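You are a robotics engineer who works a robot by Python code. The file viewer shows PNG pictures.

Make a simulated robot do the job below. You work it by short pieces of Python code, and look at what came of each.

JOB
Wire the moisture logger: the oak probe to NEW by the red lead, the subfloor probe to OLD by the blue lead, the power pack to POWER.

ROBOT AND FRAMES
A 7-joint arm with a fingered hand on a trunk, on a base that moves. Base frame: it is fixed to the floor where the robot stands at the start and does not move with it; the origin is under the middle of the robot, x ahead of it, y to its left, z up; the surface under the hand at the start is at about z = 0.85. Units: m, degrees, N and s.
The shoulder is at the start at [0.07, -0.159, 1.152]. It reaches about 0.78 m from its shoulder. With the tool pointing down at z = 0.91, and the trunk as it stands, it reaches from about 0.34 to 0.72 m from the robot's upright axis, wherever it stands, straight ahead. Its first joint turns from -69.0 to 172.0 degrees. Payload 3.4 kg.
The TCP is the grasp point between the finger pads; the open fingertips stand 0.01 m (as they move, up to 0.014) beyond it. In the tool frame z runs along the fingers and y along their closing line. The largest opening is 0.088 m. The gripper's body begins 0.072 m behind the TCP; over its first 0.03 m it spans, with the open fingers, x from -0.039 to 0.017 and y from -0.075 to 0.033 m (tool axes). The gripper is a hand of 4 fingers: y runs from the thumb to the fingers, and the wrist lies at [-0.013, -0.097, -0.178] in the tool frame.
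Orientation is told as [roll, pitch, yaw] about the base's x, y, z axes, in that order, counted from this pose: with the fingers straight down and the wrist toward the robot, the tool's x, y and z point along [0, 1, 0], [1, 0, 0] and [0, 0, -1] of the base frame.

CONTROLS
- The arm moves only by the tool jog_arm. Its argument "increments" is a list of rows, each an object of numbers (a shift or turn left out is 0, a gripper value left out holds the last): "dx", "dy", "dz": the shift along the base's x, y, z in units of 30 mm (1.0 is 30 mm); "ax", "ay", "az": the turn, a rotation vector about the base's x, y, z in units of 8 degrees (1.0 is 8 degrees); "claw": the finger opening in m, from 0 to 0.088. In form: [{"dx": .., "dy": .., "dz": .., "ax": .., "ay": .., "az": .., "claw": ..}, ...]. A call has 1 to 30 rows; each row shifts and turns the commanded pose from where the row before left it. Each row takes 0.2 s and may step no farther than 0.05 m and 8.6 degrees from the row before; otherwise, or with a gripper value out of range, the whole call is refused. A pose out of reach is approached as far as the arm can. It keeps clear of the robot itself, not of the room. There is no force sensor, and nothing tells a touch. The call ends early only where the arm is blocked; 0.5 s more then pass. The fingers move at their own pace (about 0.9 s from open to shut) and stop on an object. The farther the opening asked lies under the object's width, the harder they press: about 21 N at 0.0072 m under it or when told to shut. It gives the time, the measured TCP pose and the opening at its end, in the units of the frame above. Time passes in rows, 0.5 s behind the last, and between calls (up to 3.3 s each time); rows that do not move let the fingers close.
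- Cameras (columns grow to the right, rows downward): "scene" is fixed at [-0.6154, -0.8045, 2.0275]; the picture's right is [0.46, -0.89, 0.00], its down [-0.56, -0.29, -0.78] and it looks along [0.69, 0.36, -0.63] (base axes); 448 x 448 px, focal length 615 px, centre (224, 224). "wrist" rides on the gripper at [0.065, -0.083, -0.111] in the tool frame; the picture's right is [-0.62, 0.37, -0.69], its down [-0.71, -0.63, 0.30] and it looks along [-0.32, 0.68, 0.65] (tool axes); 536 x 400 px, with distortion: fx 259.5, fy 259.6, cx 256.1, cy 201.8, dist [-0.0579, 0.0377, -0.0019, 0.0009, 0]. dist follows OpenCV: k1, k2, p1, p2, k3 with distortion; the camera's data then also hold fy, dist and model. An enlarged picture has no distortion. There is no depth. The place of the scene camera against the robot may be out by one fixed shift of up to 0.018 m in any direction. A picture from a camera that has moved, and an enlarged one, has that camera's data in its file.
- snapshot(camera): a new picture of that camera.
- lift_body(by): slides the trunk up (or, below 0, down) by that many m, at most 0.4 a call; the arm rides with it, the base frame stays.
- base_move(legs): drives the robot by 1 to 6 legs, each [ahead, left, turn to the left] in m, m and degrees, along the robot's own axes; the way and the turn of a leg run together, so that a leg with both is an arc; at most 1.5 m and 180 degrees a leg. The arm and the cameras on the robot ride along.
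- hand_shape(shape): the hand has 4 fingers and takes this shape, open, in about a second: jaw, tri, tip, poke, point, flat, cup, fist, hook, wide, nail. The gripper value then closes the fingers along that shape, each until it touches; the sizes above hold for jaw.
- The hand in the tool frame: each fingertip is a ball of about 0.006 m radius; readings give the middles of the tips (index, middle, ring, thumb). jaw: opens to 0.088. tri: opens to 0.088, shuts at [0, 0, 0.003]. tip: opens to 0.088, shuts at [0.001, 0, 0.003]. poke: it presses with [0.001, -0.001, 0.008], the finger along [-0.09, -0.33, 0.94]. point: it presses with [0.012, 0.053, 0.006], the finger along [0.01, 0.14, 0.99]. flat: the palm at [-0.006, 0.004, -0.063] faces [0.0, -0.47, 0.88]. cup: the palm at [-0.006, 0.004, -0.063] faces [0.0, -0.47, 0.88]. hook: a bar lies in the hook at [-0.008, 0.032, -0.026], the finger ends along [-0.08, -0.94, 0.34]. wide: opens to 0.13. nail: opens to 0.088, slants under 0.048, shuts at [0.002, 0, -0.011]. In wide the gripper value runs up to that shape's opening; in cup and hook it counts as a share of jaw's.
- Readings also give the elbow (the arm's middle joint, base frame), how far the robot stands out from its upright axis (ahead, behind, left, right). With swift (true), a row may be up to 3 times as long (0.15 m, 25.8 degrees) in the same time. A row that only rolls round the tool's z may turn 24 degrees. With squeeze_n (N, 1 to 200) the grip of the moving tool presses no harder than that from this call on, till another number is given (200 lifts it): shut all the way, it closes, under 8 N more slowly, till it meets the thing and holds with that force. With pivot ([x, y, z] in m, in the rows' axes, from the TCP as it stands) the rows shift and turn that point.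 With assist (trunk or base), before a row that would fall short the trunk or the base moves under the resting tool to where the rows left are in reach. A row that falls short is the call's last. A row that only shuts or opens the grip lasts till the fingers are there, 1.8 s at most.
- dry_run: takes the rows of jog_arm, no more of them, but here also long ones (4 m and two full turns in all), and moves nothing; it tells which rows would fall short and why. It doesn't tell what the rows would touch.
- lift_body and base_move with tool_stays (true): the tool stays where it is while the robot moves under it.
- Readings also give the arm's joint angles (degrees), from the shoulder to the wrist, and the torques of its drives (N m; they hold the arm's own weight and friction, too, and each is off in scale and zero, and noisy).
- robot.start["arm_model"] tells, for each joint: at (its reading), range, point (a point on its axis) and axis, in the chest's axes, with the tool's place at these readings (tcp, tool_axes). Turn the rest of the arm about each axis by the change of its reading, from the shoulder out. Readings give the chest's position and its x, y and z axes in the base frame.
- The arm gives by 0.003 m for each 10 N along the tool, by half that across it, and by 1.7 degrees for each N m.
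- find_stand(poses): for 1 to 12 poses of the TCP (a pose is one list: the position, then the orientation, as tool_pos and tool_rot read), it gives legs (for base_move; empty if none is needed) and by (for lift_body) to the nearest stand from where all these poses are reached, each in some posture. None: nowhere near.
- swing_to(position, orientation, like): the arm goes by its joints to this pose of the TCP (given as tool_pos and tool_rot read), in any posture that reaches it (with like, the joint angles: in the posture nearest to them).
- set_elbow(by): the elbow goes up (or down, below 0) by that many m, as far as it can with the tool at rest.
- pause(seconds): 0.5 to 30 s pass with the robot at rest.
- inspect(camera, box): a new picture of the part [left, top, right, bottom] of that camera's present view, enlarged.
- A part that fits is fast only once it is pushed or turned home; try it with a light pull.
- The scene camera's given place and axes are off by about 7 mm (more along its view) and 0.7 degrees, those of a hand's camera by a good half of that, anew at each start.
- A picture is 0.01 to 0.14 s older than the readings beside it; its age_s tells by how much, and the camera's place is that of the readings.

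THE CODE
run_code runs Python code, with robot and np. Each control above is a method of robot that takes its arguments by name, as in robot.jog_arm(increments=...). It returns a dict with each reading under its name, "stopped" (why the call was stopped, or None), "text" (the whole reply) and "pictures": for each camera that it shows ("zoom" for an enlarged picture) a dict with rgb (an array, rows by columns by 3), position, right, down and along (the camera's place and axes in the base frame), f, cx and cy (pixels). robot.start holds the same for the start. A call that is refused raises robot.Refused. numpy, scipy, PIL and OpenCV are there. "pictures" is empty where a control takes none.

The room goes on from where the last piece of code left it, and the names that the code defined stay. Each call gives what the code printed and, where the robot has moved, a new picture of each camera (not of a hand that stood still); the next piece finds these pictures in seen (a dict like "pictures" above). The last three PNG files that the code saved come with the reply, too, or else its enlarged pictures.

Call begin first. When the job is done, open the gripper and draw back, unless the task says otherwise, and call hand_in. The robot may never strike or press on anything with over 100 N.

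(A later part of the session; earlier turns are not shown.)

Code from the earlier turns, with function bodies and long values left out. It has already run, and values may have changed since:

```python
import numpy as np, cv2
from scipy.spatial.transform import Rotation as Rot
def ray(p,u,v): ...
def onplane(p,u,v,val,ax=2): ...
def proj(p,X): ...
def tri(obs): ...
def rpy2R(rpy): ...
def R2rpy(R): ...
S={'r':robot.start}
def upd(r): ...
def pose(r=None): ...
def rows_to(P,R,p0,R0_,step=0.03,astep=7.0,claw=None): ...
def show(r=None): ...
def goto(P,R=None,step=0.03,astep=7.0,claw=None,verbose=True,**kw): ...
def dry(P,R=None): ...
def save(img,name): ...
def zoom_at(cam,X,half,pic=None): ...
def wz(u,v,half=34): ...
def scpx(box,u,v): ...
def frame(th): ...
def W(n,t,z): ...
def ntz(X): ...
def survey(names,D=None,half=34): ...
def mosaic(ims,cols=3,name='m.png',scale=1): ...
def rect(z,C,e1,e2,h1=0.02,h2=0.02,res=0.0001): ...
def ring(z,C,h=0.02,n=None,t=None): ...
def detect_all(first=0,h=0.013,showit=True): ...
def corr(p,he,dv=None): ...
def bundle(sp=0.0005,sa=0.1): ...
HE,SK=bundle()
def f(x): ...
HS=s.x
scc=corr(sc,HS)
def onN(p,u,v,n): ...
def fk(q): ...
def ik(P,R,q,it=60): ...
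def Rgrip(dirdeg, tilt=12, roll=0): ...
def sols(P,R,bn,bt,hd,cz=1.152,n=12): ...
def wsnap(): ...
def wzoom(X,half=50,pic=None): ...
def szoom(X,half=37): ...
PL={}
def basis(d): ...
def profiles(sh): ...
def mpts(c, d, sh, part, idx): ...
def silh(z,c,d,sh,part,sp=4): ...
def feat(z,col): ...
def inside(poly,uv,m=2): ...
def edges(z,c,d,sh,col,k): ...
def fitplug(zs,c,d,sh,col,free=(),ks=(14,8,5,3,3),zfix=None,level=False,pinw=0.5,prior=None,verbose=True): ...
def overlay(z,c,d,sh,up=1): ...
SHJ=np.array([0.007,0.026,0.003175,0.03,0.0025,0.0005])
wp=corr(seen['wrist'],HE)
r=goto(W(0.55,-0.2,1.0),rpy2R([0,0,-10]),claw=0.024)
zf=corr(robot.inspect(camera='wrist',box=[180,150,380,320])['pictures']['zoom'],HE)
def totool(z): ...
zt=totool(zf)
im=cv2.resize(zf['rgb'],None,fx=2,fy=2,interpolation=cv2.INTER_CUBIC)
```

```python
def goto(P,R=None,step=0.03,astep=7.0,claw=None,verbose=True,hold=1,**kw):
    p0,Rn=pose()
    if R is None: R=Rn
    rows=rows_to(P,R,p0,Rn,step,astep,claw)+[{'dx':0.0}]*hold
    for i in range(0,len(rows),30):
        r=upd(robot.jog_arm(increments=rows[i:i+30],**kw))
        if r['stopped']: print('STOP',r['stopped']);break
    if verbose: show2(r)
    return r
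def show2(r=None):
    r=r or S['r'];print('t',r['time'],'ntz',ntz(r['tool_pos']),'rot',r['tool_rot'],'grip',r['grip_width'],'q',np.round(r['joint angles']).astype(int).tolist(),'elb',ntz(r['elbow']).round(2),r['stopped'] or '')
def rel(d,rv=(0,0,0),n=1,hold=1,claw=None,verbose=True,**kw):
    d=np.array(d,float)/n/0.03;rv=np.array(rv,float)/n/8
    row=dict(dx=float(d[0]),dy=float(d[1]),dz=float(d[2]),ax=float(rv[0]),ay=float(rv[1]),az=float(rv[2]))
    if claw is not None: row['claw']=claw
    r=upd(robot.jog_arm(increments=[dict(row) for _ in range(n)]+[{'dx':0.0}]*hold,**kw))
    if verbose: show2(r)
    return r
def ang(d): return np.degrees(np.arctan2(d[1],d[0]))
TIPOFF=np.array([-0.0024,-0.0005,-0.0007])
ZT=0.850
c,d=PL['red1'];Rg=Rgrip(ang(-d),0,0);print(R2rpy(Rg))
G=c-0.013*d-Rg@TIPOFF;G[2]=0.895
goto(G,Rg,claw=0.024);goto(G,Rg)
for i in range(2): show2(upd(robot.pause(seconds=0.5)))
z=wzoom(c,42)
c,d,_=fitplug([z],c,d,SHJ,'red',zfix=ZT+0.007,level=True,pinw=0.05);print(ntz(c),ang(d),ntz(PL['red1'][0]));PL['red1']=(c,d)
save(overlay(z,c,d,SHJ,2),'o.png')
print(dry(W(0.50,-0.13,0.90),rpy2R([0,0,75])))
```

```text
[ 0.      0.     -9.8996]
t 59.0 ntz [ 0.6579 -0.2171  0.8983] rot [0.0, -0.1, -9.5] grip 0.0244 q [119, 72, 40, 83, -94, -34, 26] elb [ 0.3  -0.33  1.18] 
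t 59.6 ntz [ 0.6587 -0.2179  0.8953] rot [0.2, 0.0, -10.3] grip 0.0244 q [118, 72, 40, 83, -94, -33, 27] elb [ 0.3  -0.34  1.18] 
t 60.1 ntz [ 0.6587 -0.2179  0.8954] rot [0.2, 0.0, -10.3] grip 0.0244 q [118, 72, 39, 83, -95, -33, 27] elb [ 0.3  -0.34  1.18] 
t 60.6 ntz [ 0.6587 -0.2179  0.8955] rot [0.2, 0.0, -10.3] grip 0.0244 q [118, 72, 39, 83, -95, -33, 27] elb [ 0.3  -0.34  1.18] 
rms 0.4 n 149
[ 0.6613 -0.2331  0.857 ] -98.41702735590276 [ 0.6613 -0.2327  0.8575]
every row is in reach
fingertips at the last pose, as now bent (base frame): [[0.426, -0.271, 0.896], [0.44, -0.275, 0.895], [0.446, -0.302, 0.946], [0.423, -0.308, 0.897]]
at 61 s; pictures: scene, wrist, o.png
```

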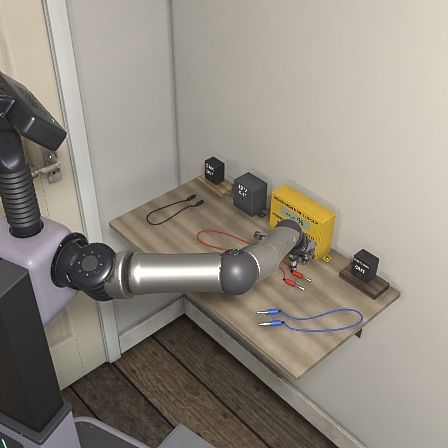

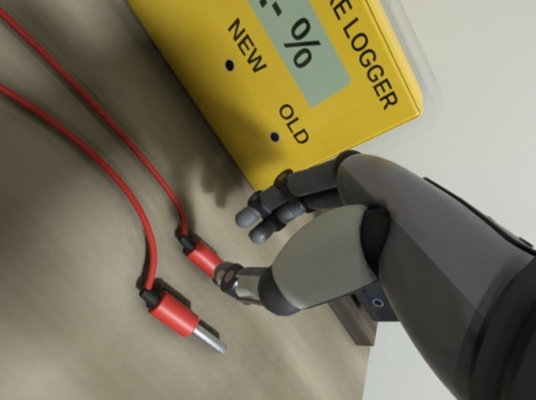

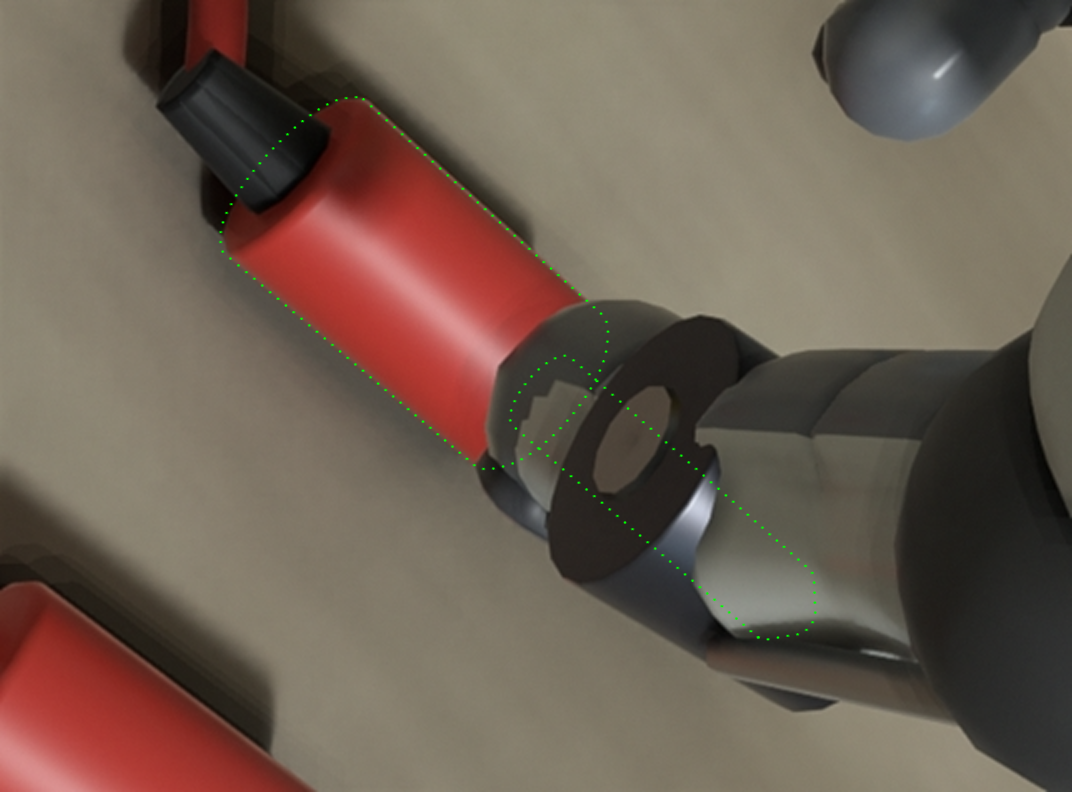

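```python
c,d=PL['red1'];Rg=Rgrip(ang(-d),0,0)
G=c-0.013*d-Rg@TIPOFF;G[2]=0.872
goto(G,Rg,step=0.01)
print(Rg.T@(pose()[0]-G))
G[2]=0.861
goto(G,Rg,step=0.004)
print(Rg.T@(pose()[0]-G),S['r']['fingertips'],S['r']['joint torques'])
z=wzoom(c-0.013*d,50)
c2,d2,_=fitplug([z],c,d,SHJ,'red',zfix=ZT+0.007,level=True,pinw=0.05);print(ntz(c2),ang(d2))
mosaic([overlay(z,c2,d2,SHJ),szoom(c)['rgb']],2)
```

```text
t 61.7 ntz [ 0.6602 -0.2173  0.8699] rot [0.1, 0.1, -8.7] grip 0.0244 q [114, 70, 39, 80, -91, -28, 24] elb [ 0.31 -0.33  1.18] 
[0.0003 0.0015 0.0021]
t 62.8 ntz [ 0.6592 -0.2182  0.8609] rot [0.1, 0.0, -8.1] grip 0.0244 q [113, 69, 38, 80, -92, -26, 24] elb [ 0.31 -0.33  1.17] 
[-0.0004  0.0004  0.0001] [[0.007, 0.018, 0.0032], [-0.0084, 0.018, 0.0044], [-0.0213, -0.0058, -0.0468], [0.0004, -0.0177, 0.0027]] [8.62, -4.98, 4.97, -2.1, -0.01, 0.27, -0.07]
rms 0.47 n 131
[ 0.6602 -0.232   0.857 ] -98.21538067002994
at 63 s; pictures: scene, wrist, m.png
```

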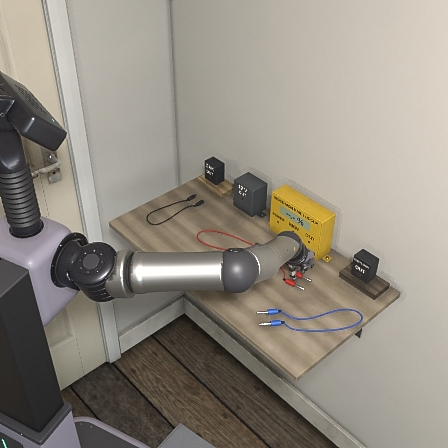

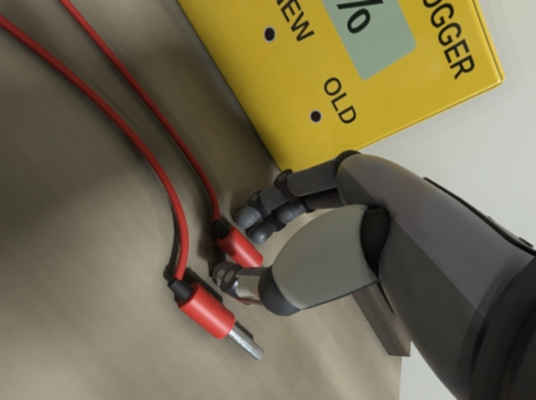

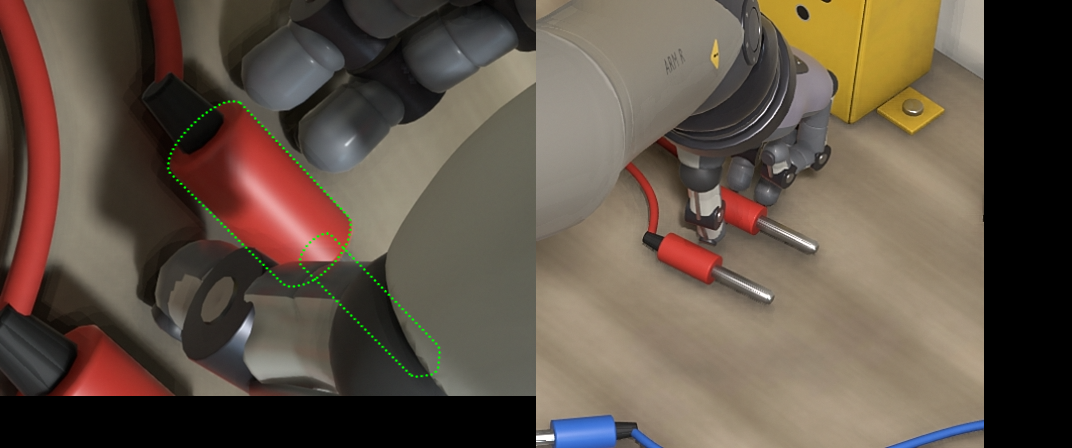

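```python
r=upd(robot.jog_arm(increments=[{'claw':0.0}],squeeze_n=15));show2();print(r['fingertips'])
z1=wzoom(c-0.013*d,50)
r=rel([0,0,0.024],n=3);print(r['fingertips'])
z2=wzoom(pose()[0],50)
mosaic([z1['rgb'],z2['rgb'],szoom(pose()[0])['rgb']],3)
```

```text
t 64.5 ntz [ 0.6587 -0.2183  0.862 ] rot [0.1, 0.0, -8.1] grip 0.0085 q [113, 69, 38, 80, -92, -27, 24] elb [ 0.31 -0.33  1.17] 
[[0.0073, 0.0096, 0.0033], [-0.0065, 0.0093, 0.0025], [-0.0209, -0.0057, -0.0506], [-0.0003, -0.013, 0.0013]]
t 65.9 ntz [ 0.659  -0.218   0.8852] rot [0.1, 0.0, -8.1] grip 0.0003 q [114, 72, 42, 82, -93, -31, 23] elb [ 0.31 -0.33  1.17] 
[[0.0069, 0.003, 0.0038], [-0.0076, 0.0027, 0.0045], [-0.0211, -0.0052, -0.0465], [0.0003, -0.0046, 0.003]]
at 66 s; pictures: scene, wrist, m.png
```

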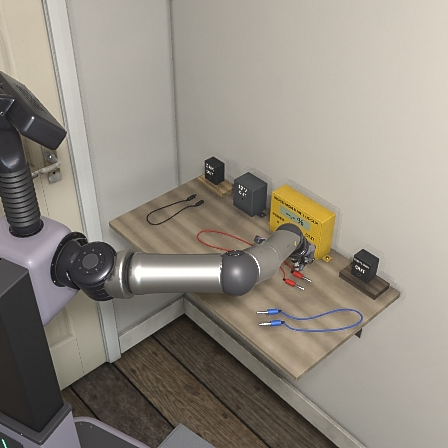

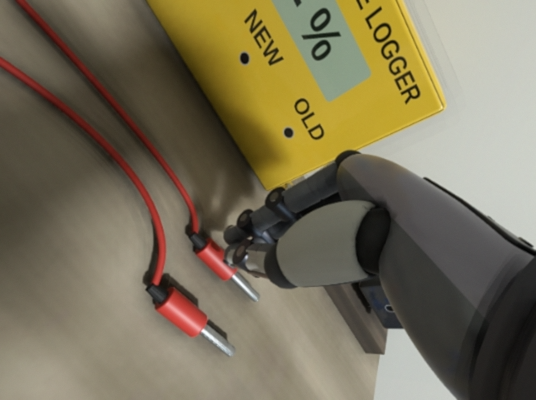

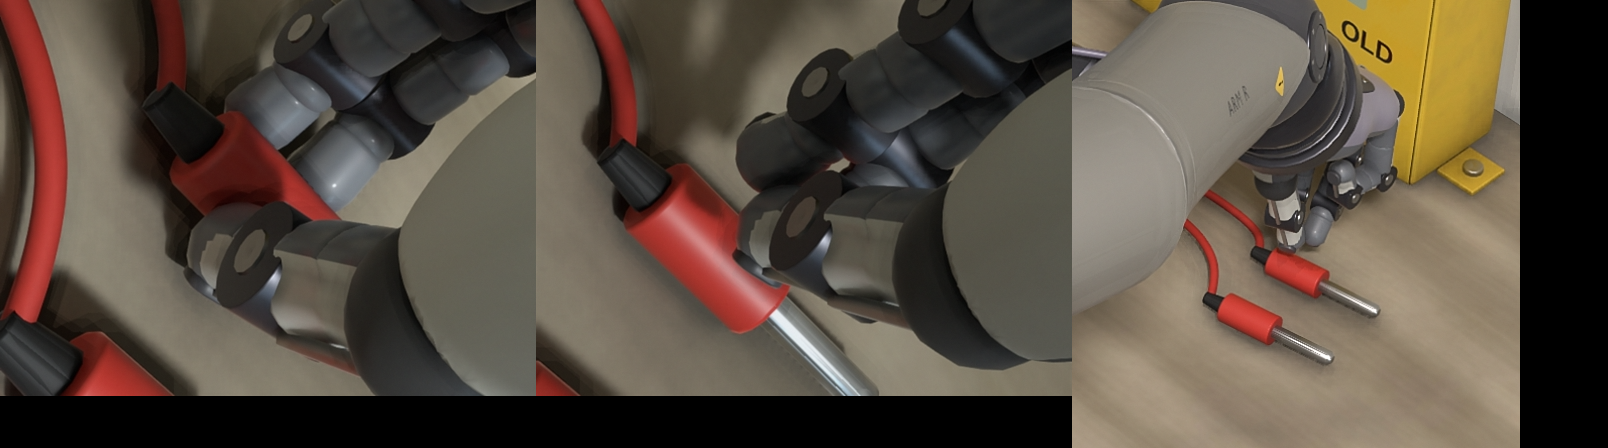

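```python
rel([0,0,0.01],claw=0.024,hold=4)
goto(W(0.66,-0.12,0.90),Rg);goto(W(0.52,-0.12,0.90),Rg);goto(W(0.52,-0.12,0.868),Rg,step=0.01);goto(W(0.52,-0.12,0.864),Rg,step=0.01)
z0=pose()[0][2]
for i in range(9):
    r=rel([0,0,-0.001],verbose=False)
    print(round(z0-0.001*(i+1),4),r['tool_pos'][2],r['tool_rot'],[f[2] for f in r['fingertips']],r['joint torques'])
    if r['tool_pos'][2]-(z0-0.001*(i+1))>0.002: break
mosaic([wzoom(pose()[0],60)['rgb'],szoom(pose()[0])['rgb']],2)
rel([0,0,0.02],n=2)
```

```text
t 67.3 ntz [ 0.6591 -0.2192  0.8966] rot [0.1, 0.0, -8.1] grip 0.0218 q [116, 72, 42, 82, -93, -33, 22] elb [ 0.3  -0.34  1.18] 
t 68.7 ntz [ 0.6602 -0.1181  0.8987] rot [0.1, 0.1, -8.1] grip 0.0219 q [113, 60, 44, 87, -105, -35, 46] elb [ 0.34 -0.3   1.19] 
t 70.3 ntz [ 0.5186 -0.1209  0.9009] rot [0.0, -0.1, -8.8] grip 0.0219 q [126, 87, 38, 125, -130, -54, 61] elb [ 0.25 -0.38  1.15] 
t 72.5 ntz [ 0.5188 -0.1199  0.8686] rot [-0.2, -0.2, -8.1] grip 0.0219 q [122, 83, 35, 123, -137, -48, 68] elb [ 0.26 -0.37  1.16] 
t 73.2 ntz [ 0.5211 -0.1185  0.863 ] rot [-0.3, -0.2, -8.7] grip 0.0219 q [121, 82, 35, 122, -138, -48, 70] elb [ 0.27 -0.37  1.16] 
0.862 0.8628 [-0.3, -0.2, -8.7] [0.004, 0.0026, -0.0465, 0.0023] [5.92, -5.1, 4.47, -0.54, -0.37, 0.2, 0.05]
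0.861 0.8604 [-0.3, -0.2, -8.9] [0.004, 0.0026, -0.0465, 0.0023] [5.95, -5.18, 4.64, -0.4, -0.34, 0.25, 0.03]
0.86 0.86 [0.2, 0.1, -8.7] [0.004, 0.0026, -0.0465, 0.0033] [6.2, -4.23, 4.06, -0.06, -0.13, 0.19, -0.05]
0.859 0.8599 [0.2, 0.1, -8.7] [0.004, 0.0026, -0.0465, 0.0025] [5.62, -4.43, 4.4, 0.01, -0.26, 0.12, 0.04]
0.858 0.8599 [0.2, 0.0, -8.7] [0.0026, 0.0026, -0.0465, 0.0021] [4.9, -5.34, 3.85, -0.17, 0.08, 0.05, 0.0]
0.857 0.8595 [0.3, -0.1, -8.7] [0.0033, 0.003, -0.0459, 0.0021] [4.45, -4.65, 2.75, -0.21, 0.19, -0.07, -0.08]
t 79.0 ntz [ 0.5228 -0.1194  0.8772] rot [0.2, 0.1, -8.7] grip 0.0225 q [123, 84, 36, 123, -134, -50, 66] elb [ 0.26 -0.37  1.16]
at 79 s; pictures: scene, wrist, m.png
```

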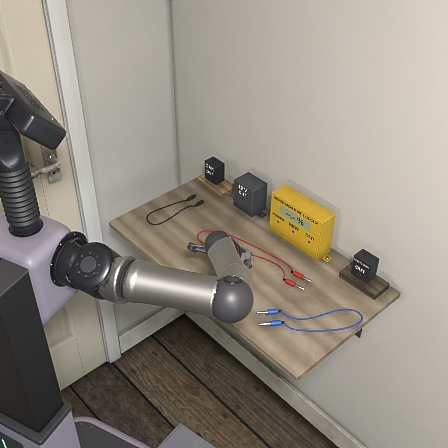

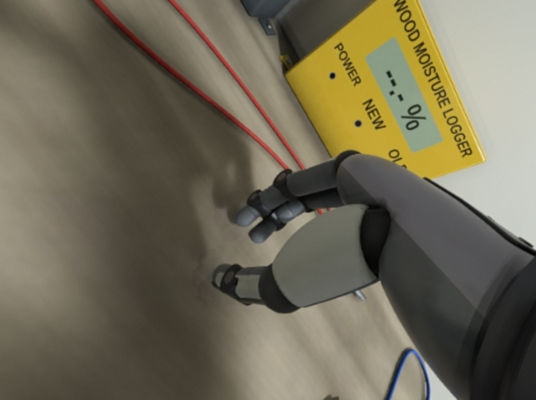

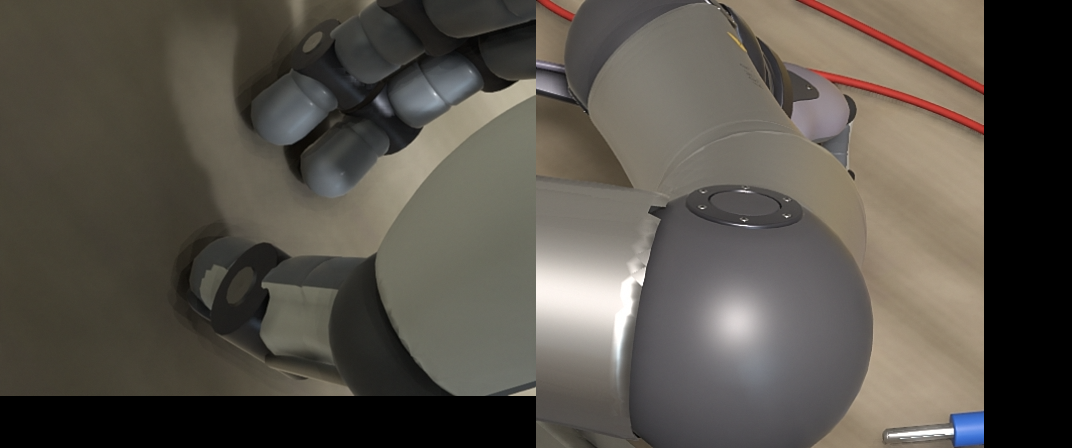

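```python
goto(W(0.55,-0.25,0.95),Rg)
r=upd(robot.hand_shape(shape='nail'));print(r['fingertips'])
ims=[];ims2=[]
for w in [0.04,0.024,0.014]:
    r=rel([0,0,0],claw=w,hold=4,verbose=False);print(w,r['grip_width'],r['fingertips'])
    ims.append(wz(255,240,65)['rgb']);ims2.append(szoom(pose()[0]+[0,0,0.02])['rgb'])
mosaic(ims+ims2,3)
```

```text
t 80.7 ntz [ 0.5493 -0.2514  0.9498] rot [-0.2, 0.1, -8.7] grip 0.0225 q [132, 105, 52, 111, -111, -61, 20] elb [ 0.19 -0.39  1.11] 
[[0.0011, 0.0478, 0.0029], [-0.0085, -0.0031, -0.0352], [-0.0209, -0.0059, -0.0459], [-0.0004, -0.0489, 0.0011]]
0.04 0.0414 [[0.0014, 0.0249, -0.0109], [-0.0068, -0.0032, -0.0387], [-0.0209, -0.0059, -0.0459], [0.0013, -0.0269, -0.0118]]
0.024 0.0239 [[0.0013, 0.0173, -0.0107], [-0.0067, -0.0032, -0.0405], [-0.0209, -0.0059, -0.0459], [0.002, -0.0178, -0.0121]]
0.014 0.0139 [[0.0027, 0.0124, -0.0112], [-0.0067, -0.0032, -0.0405], [-0.021, -0.0064, -0.0466], [0.0018, -0.0137, -0.0117]]
at 88 s; pictures: scene, wrist, m.png
```

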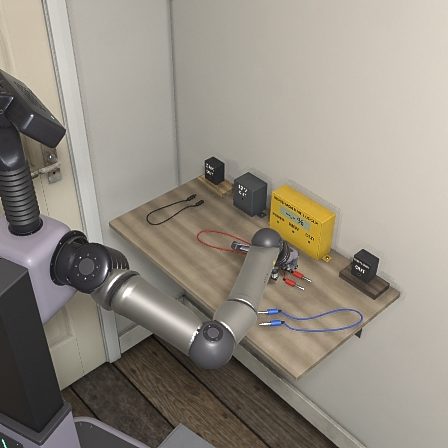

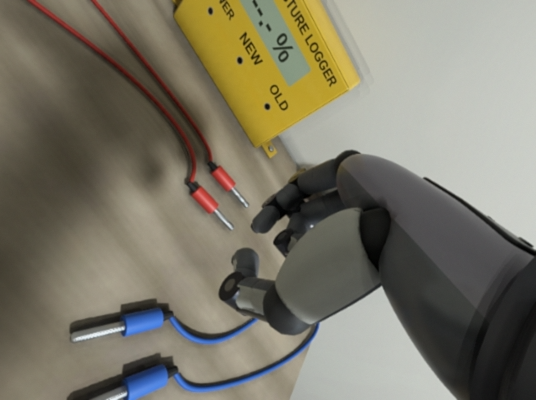

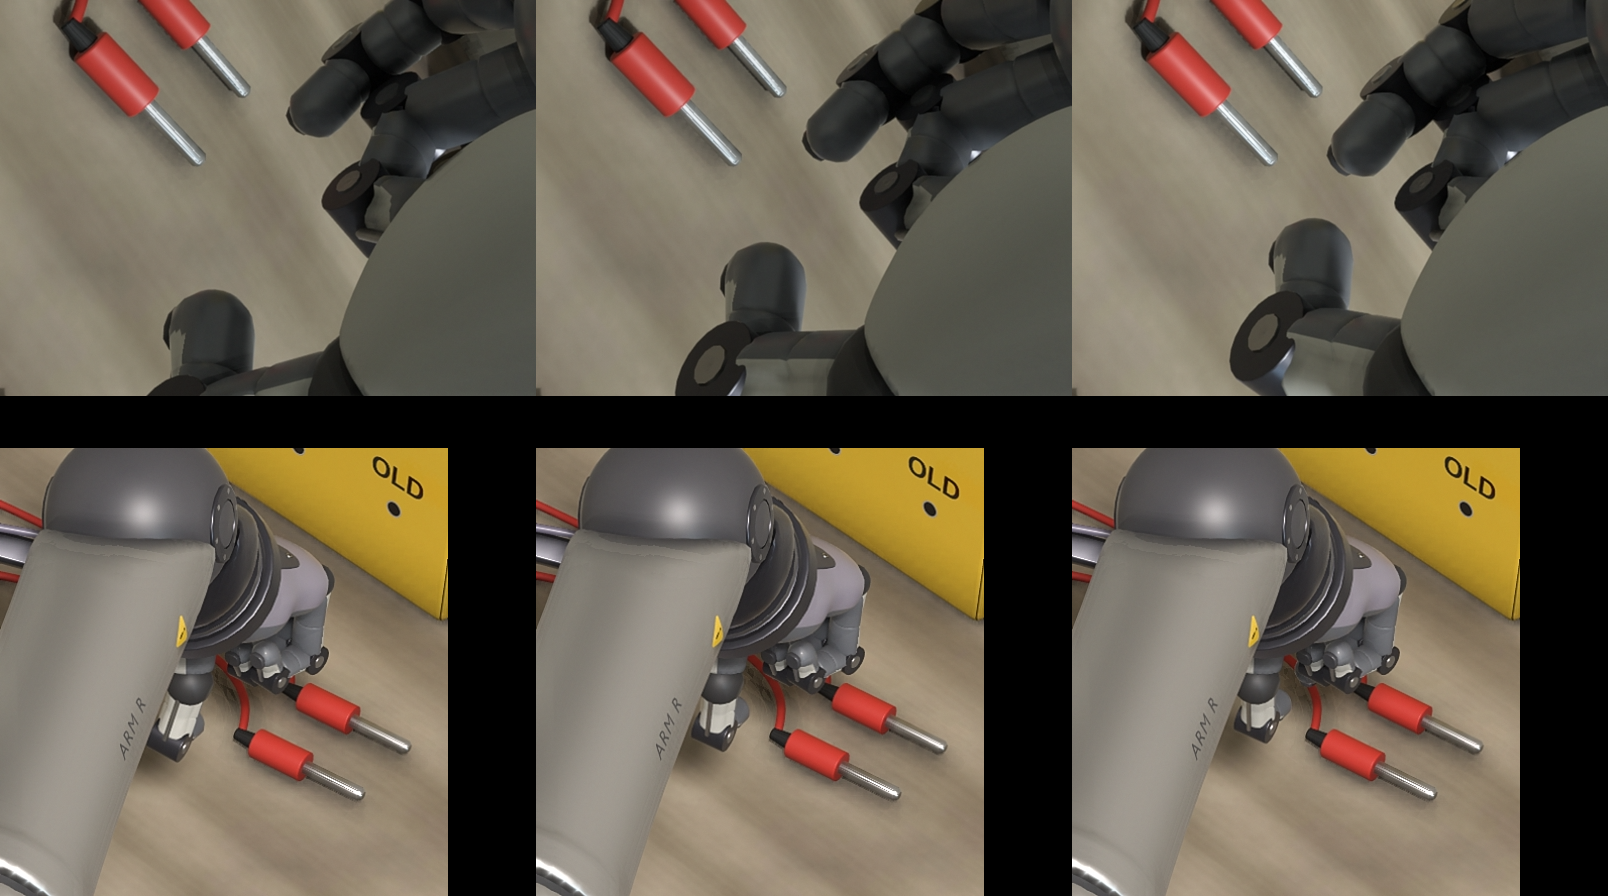

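```python
r=upd(robot.hand_shape(shape='tri'));rel([0,0,0],claw=0.024,hold=4,verbose=False)
def locate(k,col,sh,verbose=True,half=45,ks=(25,14,8,5,3,3)):
    c,d=PL[k];z=wzoom(c-0.005*d,half)
    c2,d2,_=fitplug([z],c,d,sh,col,zfix=ZT+sh[0],level=True,pinw=0.05,ks=ks)
    print(k,ntz(c2),round(ang(d2),1),'moved',ntz(c2-c).round(4));PL[k]=(c2,d2)
    return overlay(z,c2,d2,sh)
goto(W(0.655,-0.245,0.90),Rg)
im1=locate('red1','red',SHJ);im2=locate('red2','red',SHJ)
c,d=PL['red1'];Rg=Rgrip(ang(-d),0,0)
G=c-0.013*d-Rg@TIPOFF;G[2]=0.89
goto(G,Rg);G[2]=0.870;goto(G,Rg,step=0.007);G[2]=0.862;goto(G,Rg,step=0.004)
print(Rg.T@(pose()[0]-G))
rel([0,0,0.8585-pose()[0][2]],n=2)
z0_=wzoom(c-0.013*d,50)
r=upd(robot.jog_arm(increments=[{'claw':0.0}],squeeze_n=5));show2();print(r['fingertips'])
z1=wzoom(c-0.013*d,50)
r=rel([0,0,0.016],n=4);print(r['fingertips'])
z2=wzoom(pose()[0],50)
mosaic([im1,im2,z0_['rgb'],z1['rgb'],z2['rgb'],szoom(pose()[0])['rgb']],3)
```

```text
t 92.4 ntz [ 0.6592 -0.243   0.9028] rot [-0.2, 0.0, -8.2] grip 0.023 q [120, 74, 39, 80, -88, -33, 15] elb [ 0.3  -0.34  1.18] 
rms 0.48 n 200
red1 [ 0.6599 -0.2354  0.857 ] -99.0 moved [-0.0014 -0.0023 -0.    ]
rms 0.57 n 266
red2 [ 0.6223 -0.242   0.857 ] -98.4 moved [-0.0016 -0.0017  0.0003]
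t 93.2 ntz [ 0.6573 -0.2198  0.8889] rot [0.3, 0.2, -9.0] grip 0.023 q [119, 71, 37, 83, -92, -31, 24] elb [ 0.31 -0.34  1.18] 
t 94.4 ntz [ 0.6539 -0.2213  0.8694] rot [-0.1, -0.1, -9.1] grip 0.023 q [113, 71, 40, 82, -96, -28, 27] elb [ 0.31 -0.33  1.17] 
t 95.4 ntz [ 0.6576 -0.2176  0.862 ] rot [-0.1, -0.1, -9.1] grip 0.023 q [112, 70, 40, 81, -95, -27, 27] elb [ 0.31 -0.33  1.17] 
[0.0025 0.0007 0.    ]
t 96.4 ntz [ 0.6575 -0.22    0.8597] rot [-0.1, -0.1, -9.1] grip 0.023 q [111, 70, 40, 81, -95, -26, 27] elb [ 0.31 -0.33  1.17] 
t 97.3 ntz [ 0.6576 -0.2198  0.8602] rot [-0.1, -0.1, -9.1] grip 0.0056 q [111, 70, 40, 81, -95, -26, 27] elb [ 0.31 -0.33  1.17] 
[[0.0077, 0.0084, 0.0046], [-0.0072, 0.0091, 0.0044], [-0.0207, -0.0061, -0.0468], [0.0001, -0.014, 0.0028]]
t 98.5 ntz [ 0.6557 -0.2182  0.8737] rot [-0.2, -0.1, -9.0] grip 0.0052 q [114, 71, 40, 82, -95, -29, 27] elb [ 0.31 -0.33  1.18] 
[[0.008, 0.0102, 0.0045], [-0.0078, 0.0101, 0.0036], [-0.0204, -0.005, -0.0542], [0.0, -0.0118, 0.0025]]
at 99 s; pictures: scene, wrist, m.png
```

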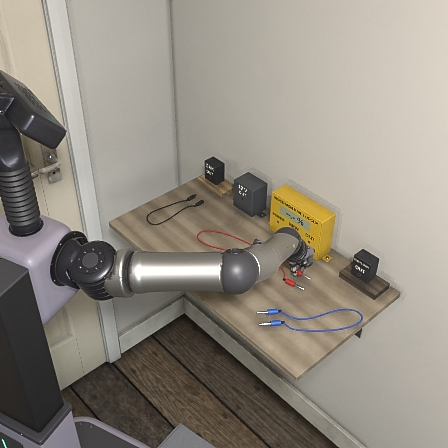

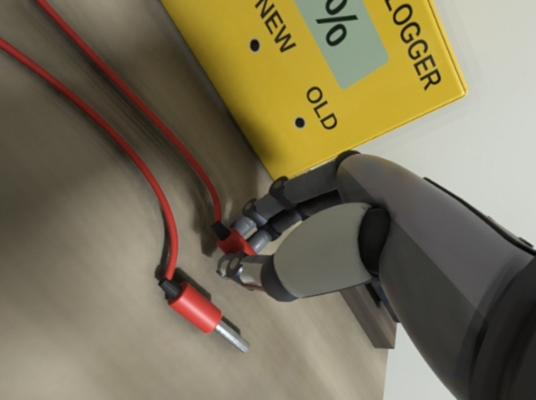

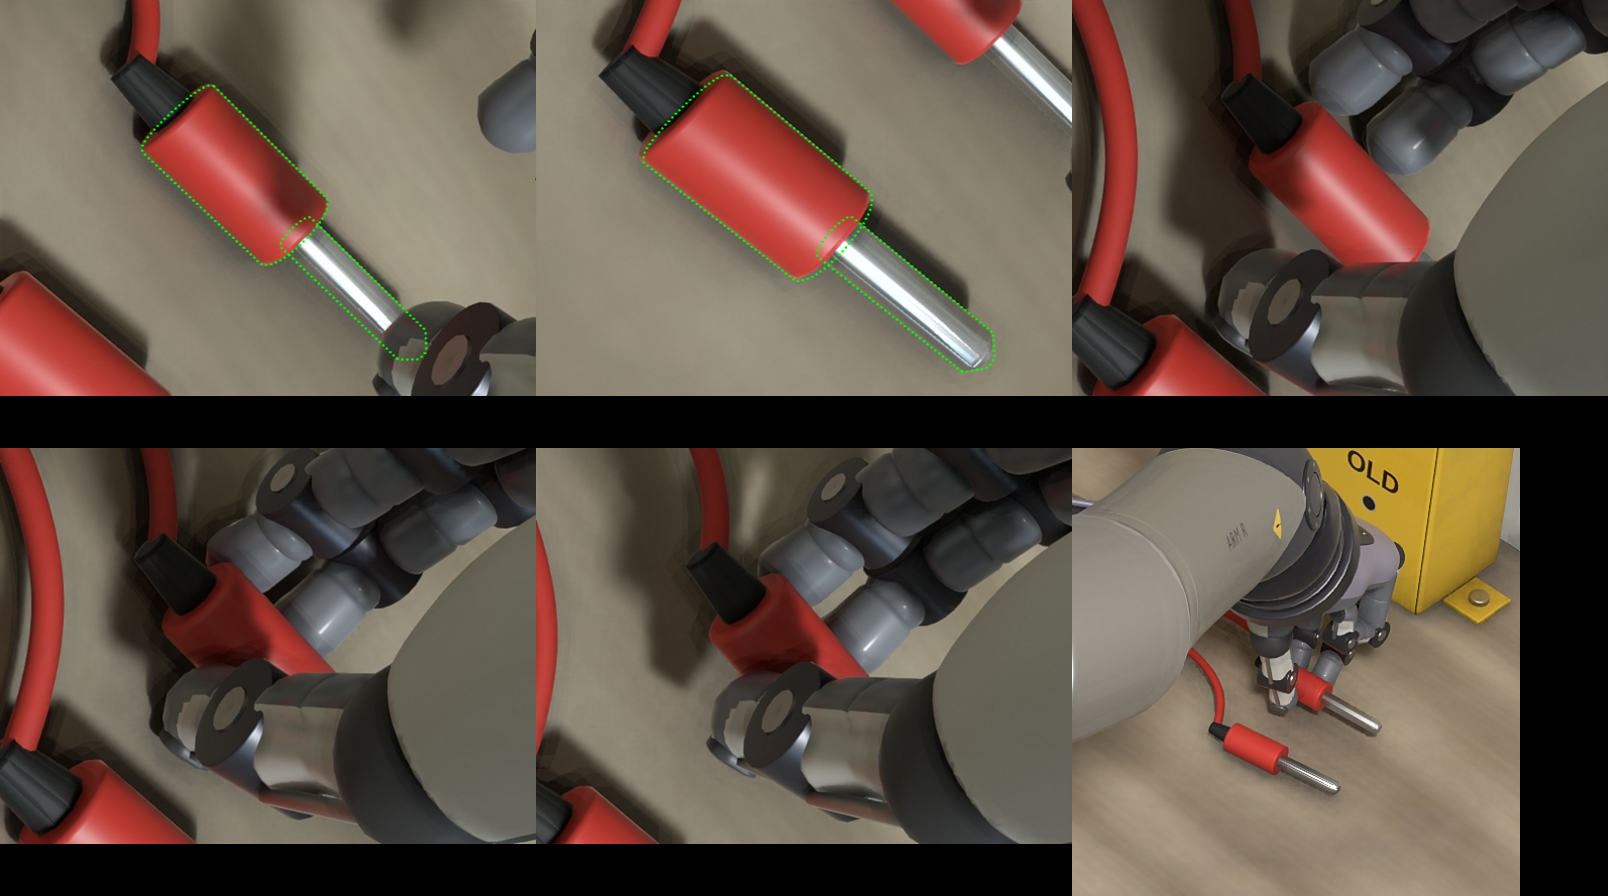

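```python
r=rel([0,0,0.024],n=4);print(r['fingertips'])
def inhand(c_t,d_t,col,sh,half=60,ks=(25,14,8,5,3,3),pinw=0.05,masks=None):
    p,R=pose();z=totool(wzoom(p+R@(np.array(c_t)+0.002*np.array(d_t)),half))
    if masks: z['mask']=[proj(z,np.array(m)) for m in masks]
    c2,d2,_=fitplug([z],c_t,d_t,sh,col,ks=ks,pinw=pinw)
    print('in hand c',c2*1000,'d',d2,'tip',(c2+d2*sh[3])*1000)
    return c2,d2,z
ct,dt,z=inhand([-0.015,0,0.003],[-1,0,0.1],'red',SHJ)
p,R=pose();zs_=szoom(p)
mosaic([overlay(z,ct,dt,SHJ),overlay(zs_,p+R@ct,R@dt,SHJ)],2,scale=1.5)
```

```text
t 99.8 ntz [ 0.6554 -0.2193  0.8977] rot [-0.2, -0.1, -9.0] grip 0.0052 q [118, 72, 40, 83, -95, -33, 25] elb [ 0.31 -0.34  1.18] 
[[0.008, 0.0102, 0.0045], [-0.0078, 0.0101, 0.0036], [-0.0204, -0.005, -0.0542], [0.0, -0.0118, 0.0025]]
rms 0.41 n 86
in hand c [-18.9374  -3.2721   2.395 ] d [-0.9667 -0.1977 -0.1624] tip [-47.9392  -9.2017  -2.4764]
at 100 s; pictures: scene, wrist, m.png
```

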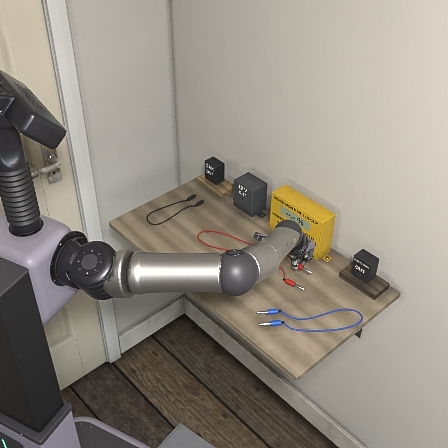

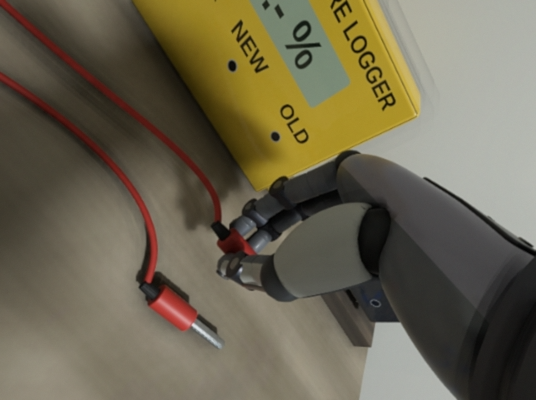

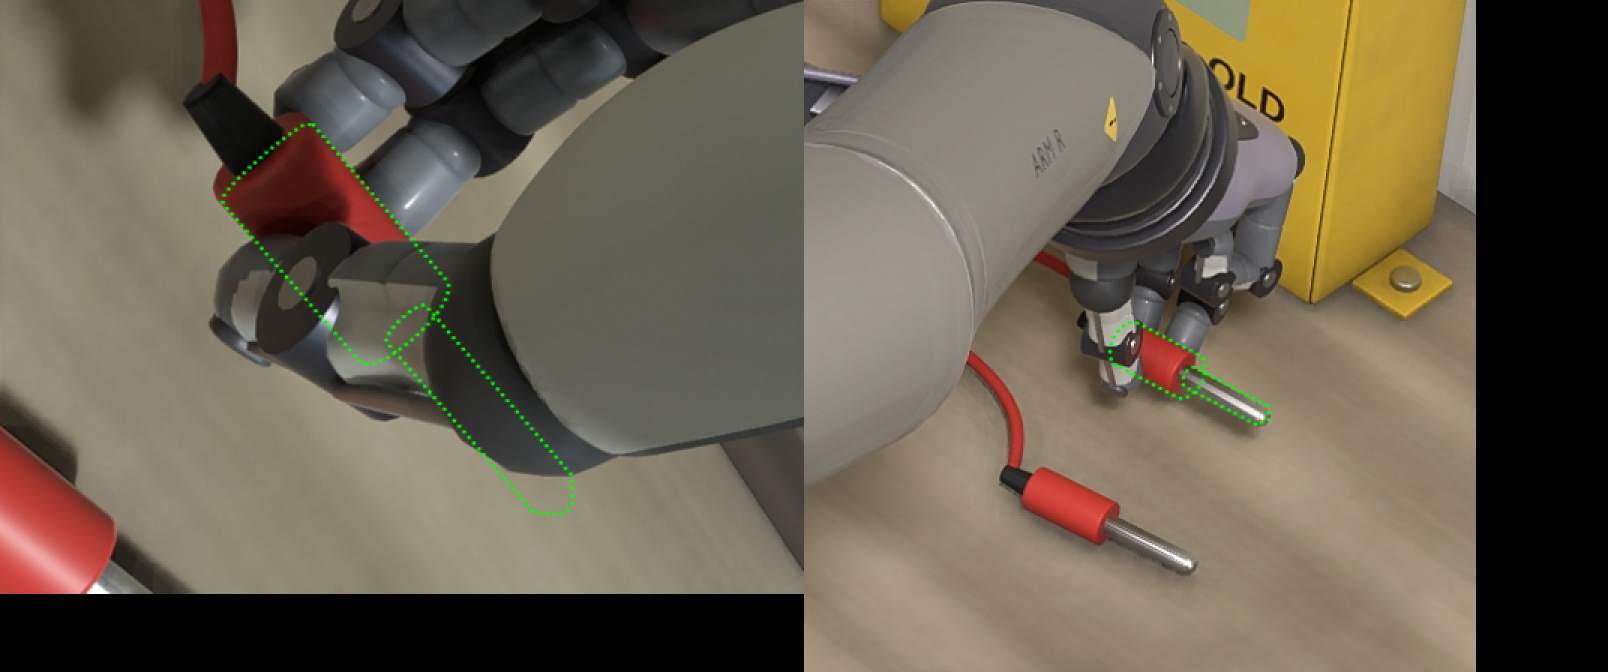

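```python
goto(W(0.52,-0.13,0.90),rpy2R([0,0,30]),step=0.02,astep=5)
goto(W(0.52,-0.12,0.885),rpy2R([0,0,75]),step=0.02,astep=5)
goto(W(0.52,-0.12,0.866),rpy2R([0,0,75]),step=0.006)
ims=[wz(245,245,50)['rgb']];ims2=[szoom(pose()[0])['rgb']];print(S['r']['fingertips'])
for f_ in [10,16]:
    r=upd(robot.jog_arm(increments=[{'claw':0.0},{'dx':0.0},{'dx':0.0}],squeeze_n=f_));print(f_,r['grip_width'],r['fingertips'])
    ims.append(wz(245,245,50)['rgb']);ims2.append(szoom(pose()[0])['rgb'])
mosaic(ims+ims2,3)
```

```text
t 102.0 ntz [ 0.5225 -0.134   0.9021] rot [0.1, -0.2, 29.8] grip 0.0066 q [126, 91, 41, 112, -88, -42, -12] elb [ 0.24 -0.38  1.14] 
t 104.6 ntz [ 0.5193 -0.1146  0.884 ] rot [0.1, -0.2, 75.2] grip 0.0066 q [115, 74, 43, 92, -43, -54, -81] elb [ 0.3  -0.34  1.17] 
t 106.0 ntz [ 0.5197 -0.1208  0.8646] rot [0.2, 0.4, 75.3] grip 0.0066 q [112, 72, 43, 90, -42, -52, -84] elb [ 0.31 -0.33  1.17] 
[[0.0073, 0.0102, 0.0037], [-0.0071, 0.0092, 0.0037], [-0.0209, -0.0038, -0.053], [0.0004, -0.0115, 0.003]]
10 0.0075 [[0.0066, 0.0101, 0.0042], [-0.0071, 0.0092, 0.0037], [-0.0205, -0.0035, -0.0548], [0.0016, -0.0114, 0.0029]]
16 0.0076 [[0.0074, 0.0097, 0.0027], [-0.0091, 0.0083, 0.0029], [-0.0205, -0.0035, -0.0548], [-0.0003, -0.0119, 0.0032]]
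at 107 s; pictures: scene, wrist, m.png
```

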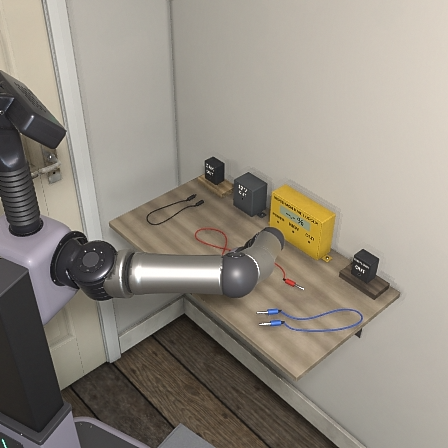

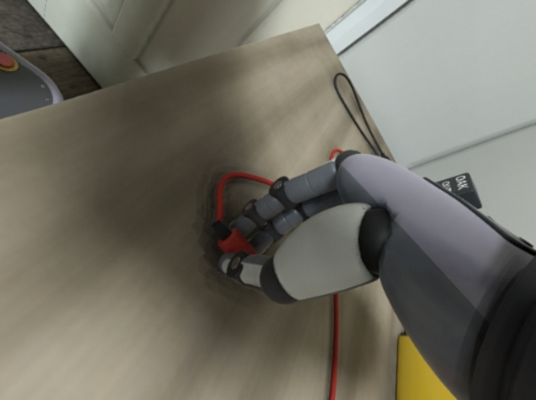

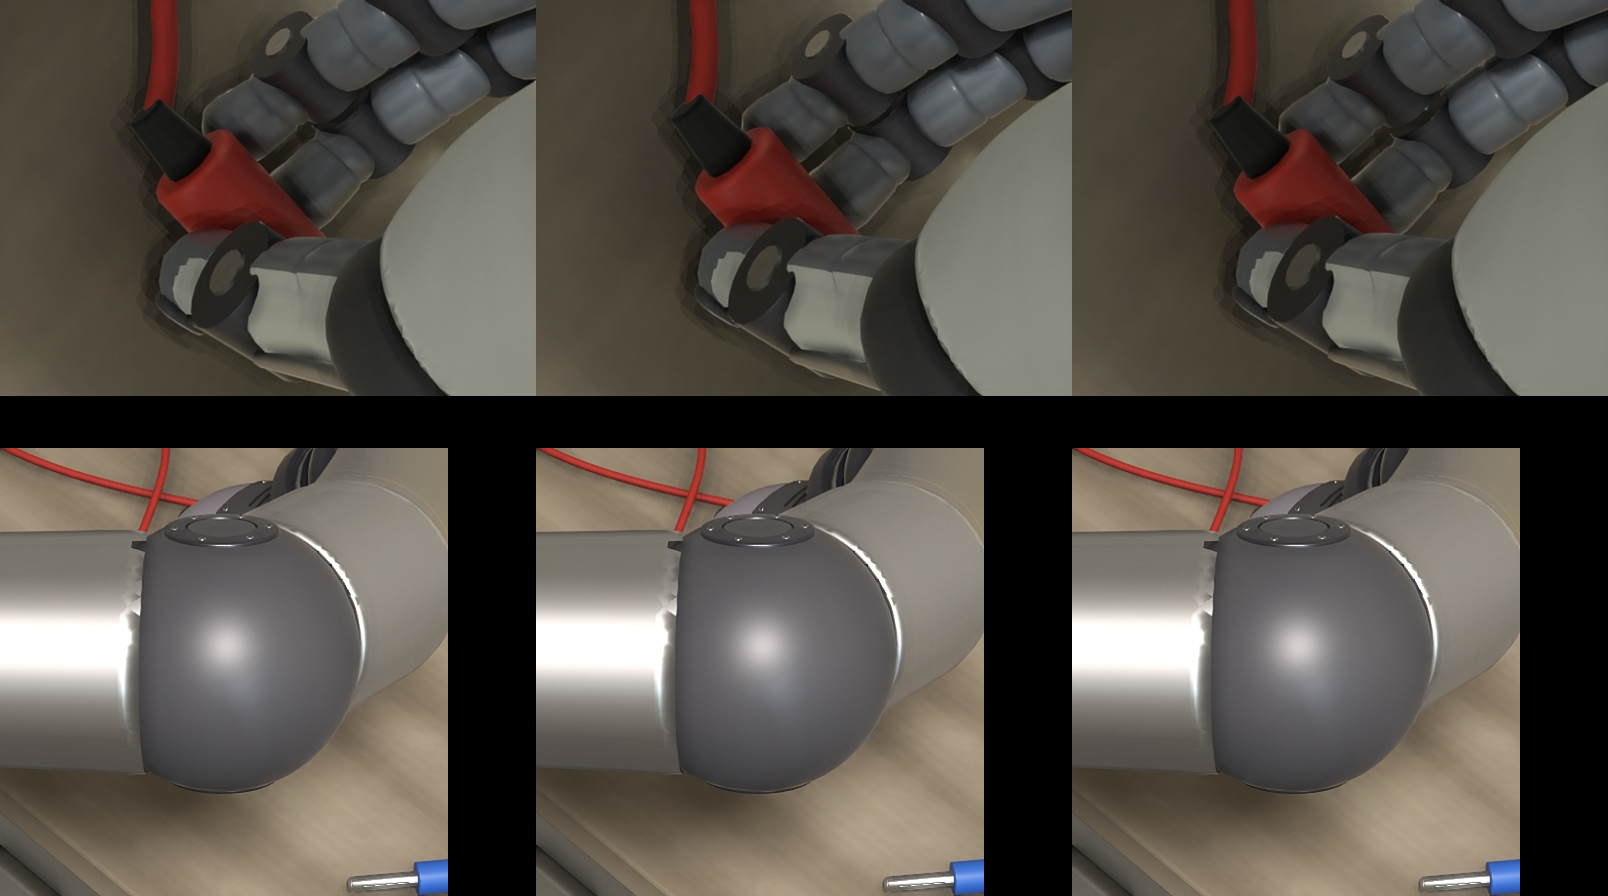

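```python
rel([0,0,0.008],n=2,hold=5);a1=wz(245,245,50)['rgb'];print(S['r']['fingertips'])
upd(robot.jog_arm(increments=[{'claw':0.0}],squeeze_n=6))
rel([0,0,0.8600-pose()[0][2]],n=4)
rel([0,0,0],claw=0.024,hold=4);a2=wz(245,245,50)['rgb']
rel([0,0,0.05],n=5)
goto(W(0.60,-0.26,0.92),rpy2R([0,0,-10]))
mosaic([a1,a2],2)
```

```text
t 109.0 ntz [ 0.52   -0.1209  0.8728] rot [0.2, 0.4, 75.3] grip 0.0075 q [113, 73, 42, 91, -42, -53, -83] elb [ 0.3  -0.34  1.17] 
[[0.0074, 0.0097, 0.0027], [-0.0091, 0.0083, 0.0029], [-0.0205, -0.0035, -0.0548], [-0.0003, -0.0119, 0.0032]]
t 111.0 ntz [ 0.5185 -0.1218  0.8603] rot [0.2, 0.4, 75.3] grip 0.0071 q [112, 72, 42, 90, -41, -52, -85] elb [ 0.31 -0.34  1.17] 
t 113.0 ntz [ 0.5184 -0.1216  0.8604] rot [0.2, 0.4, 75.3] grip 0.0242 q [112, 72, 42, 90, -41, -52, -85] elb [ 0.31 -0.34  1.17] 
t 114.6 ntz [ 0.5177 -0.1229  0.9099] rot [0.2, 0.4, 75.3] grip 0.0242 q [118, 76, 46, 94, -47, -59, -77] elb [ 0.29 -0.35  1.17] 
t 117.7 ntz [ 0.604  -0.2585  0.9225] rot [-0.3, -0.2, -10.3] grip 0.0242 q [127, 92, 45, 97, -106, -47, 22] elb [ 0.23 -0.38  1.14]
at 118 s; pictures: scene, wrist, m.png
```

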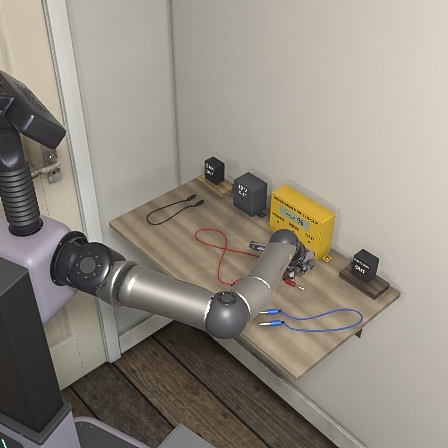

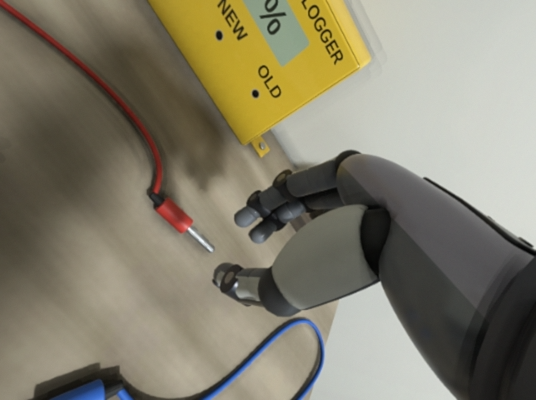

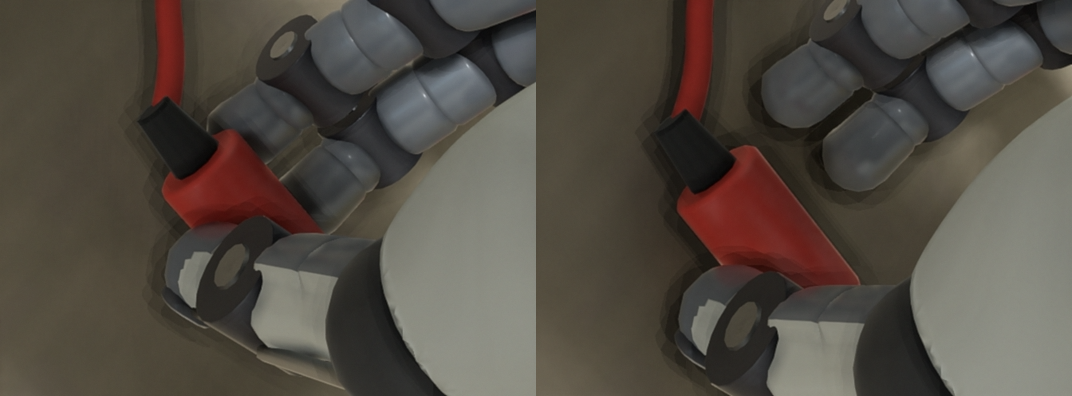

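```python
def tweak(G,R,tol=0.0008,n=3,axes=(0,1,2)):
    for i in range(n):
        p,Rn=pose();e=np.array(G)-p;m=np.zeros(3);m[list(axes)]=1;e*=m
        rv=Rot.from_matrix(R@Rn.T).as_rotvec(degrees=True)
        if np.linalg.norm(e)<tol and np.linalg.norm(rv)<0.6: break
        rel(e*0.8,rv*0.7,verbose=False)
    show2()
def descend(k,sgn,back,tilt=0,ztouch=0.860,claw=0.024,tipoff=None):
    c,d=PL[k];Rg=Rgrip(ang(sgn*d),tilt,0)
    G=c-back*d-Rg@(TIPOFF+[0,0,0.003] if tipoff is None else tipoff)
    G[2]=ztouch+0.03;goto(G,Rg,claw=claw,verbose=False)
    G[2]=ztouch+0.015;goto(G,Rg,step=0.008,verbose=False);tweak(G,Rg,axes=(0,1))
    G[2]=ztouch+0.003;rel([0,0,G[2]-pose()[0][2]],n=3,verbose=False);tweak(G,Rg,axes=(0,1))
    rel([0,0,ztouch-0.0015-pose()[0][2]],n=2)
    print('err tool mm',(Rg.T@(pose()[0]-G)*1000).round(1))
    return G,Rg
def close(f=5):
    r=upd(robot.jog_arm(increments=[{'claw':0.0}],squeeze_n=f));print('closed',r['grip_width'],r['fingertips'],ntz(r['tool_pos']))
im=locate('red2','red',SHJ)
descend('red2',-1,0.013)
a0=wz(245,245,50)['rgb'];close(5);a1=wz(245,245,50)['rgb']
r=rel([0,0,0.02],n=5);print(r['fingertips']);a2=wz(245,245,50)['rgb']
mosaic([im,a0,a1,a2],2)
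```

```text
rms 0.39 n 205
red2 [ 0.6243 -0.2414  0.857 ] -98.6 moved [0.002  0.0006 0.    ]
t 120.8 ntz [ 0.6219 -0.2267  0.8748] rot [-0.2, -0.1, -8.5] grip 0.0242 q [119, 80, 39, 92, -105, -33, 30] elb [ 0.28 -0.36  1.16] 
t 122.9 ntz [ 0.6221 -0.2259  0.8629] rot [-0.1, -0.2, -8.5] grip 0.0242 q [117, 79, 38, 91, -106, -30, 32] elb [ 0.28 -0.36  1.16] 
t 124.0 ntz [ 0.6219 -0.2262  0.8601] rot [-0.2, -0.3, -8.5] grip 0.0261 q [116, 79, 38, 91, -106, -30, 32] elb [ 0.28 -0.36  1.17] 
err tool mm [-0.1  0.1  2.9]
closed 0.0119 [[0.0067, 0.0097, 0.0023], [-0.0069, 0.0109, 0.0034], [-0.0203, -0.0065, -0.0483], [-0.0001, -0.0132, 0.0022]] [ 0.6215 -0.2262  0.8601]
t 126.9 ntz [ 0.6228 -0.2257  0.8814] rot [-0.1, -0.2, -8.5] grip 0.0107 q [120, 80, 39, 92, -104, -34, 30] elb [ 0.28 -0.36  1.16] 
[[0.0071, 0.0109, 0.0029], [-0.0069, 0.0109, 0.0034], [-0.021, -0.0044, -0.0544], [0.0004, -0.0118, 0.0024]]
at 127 s; pictures: scene, wrist, m.png
```

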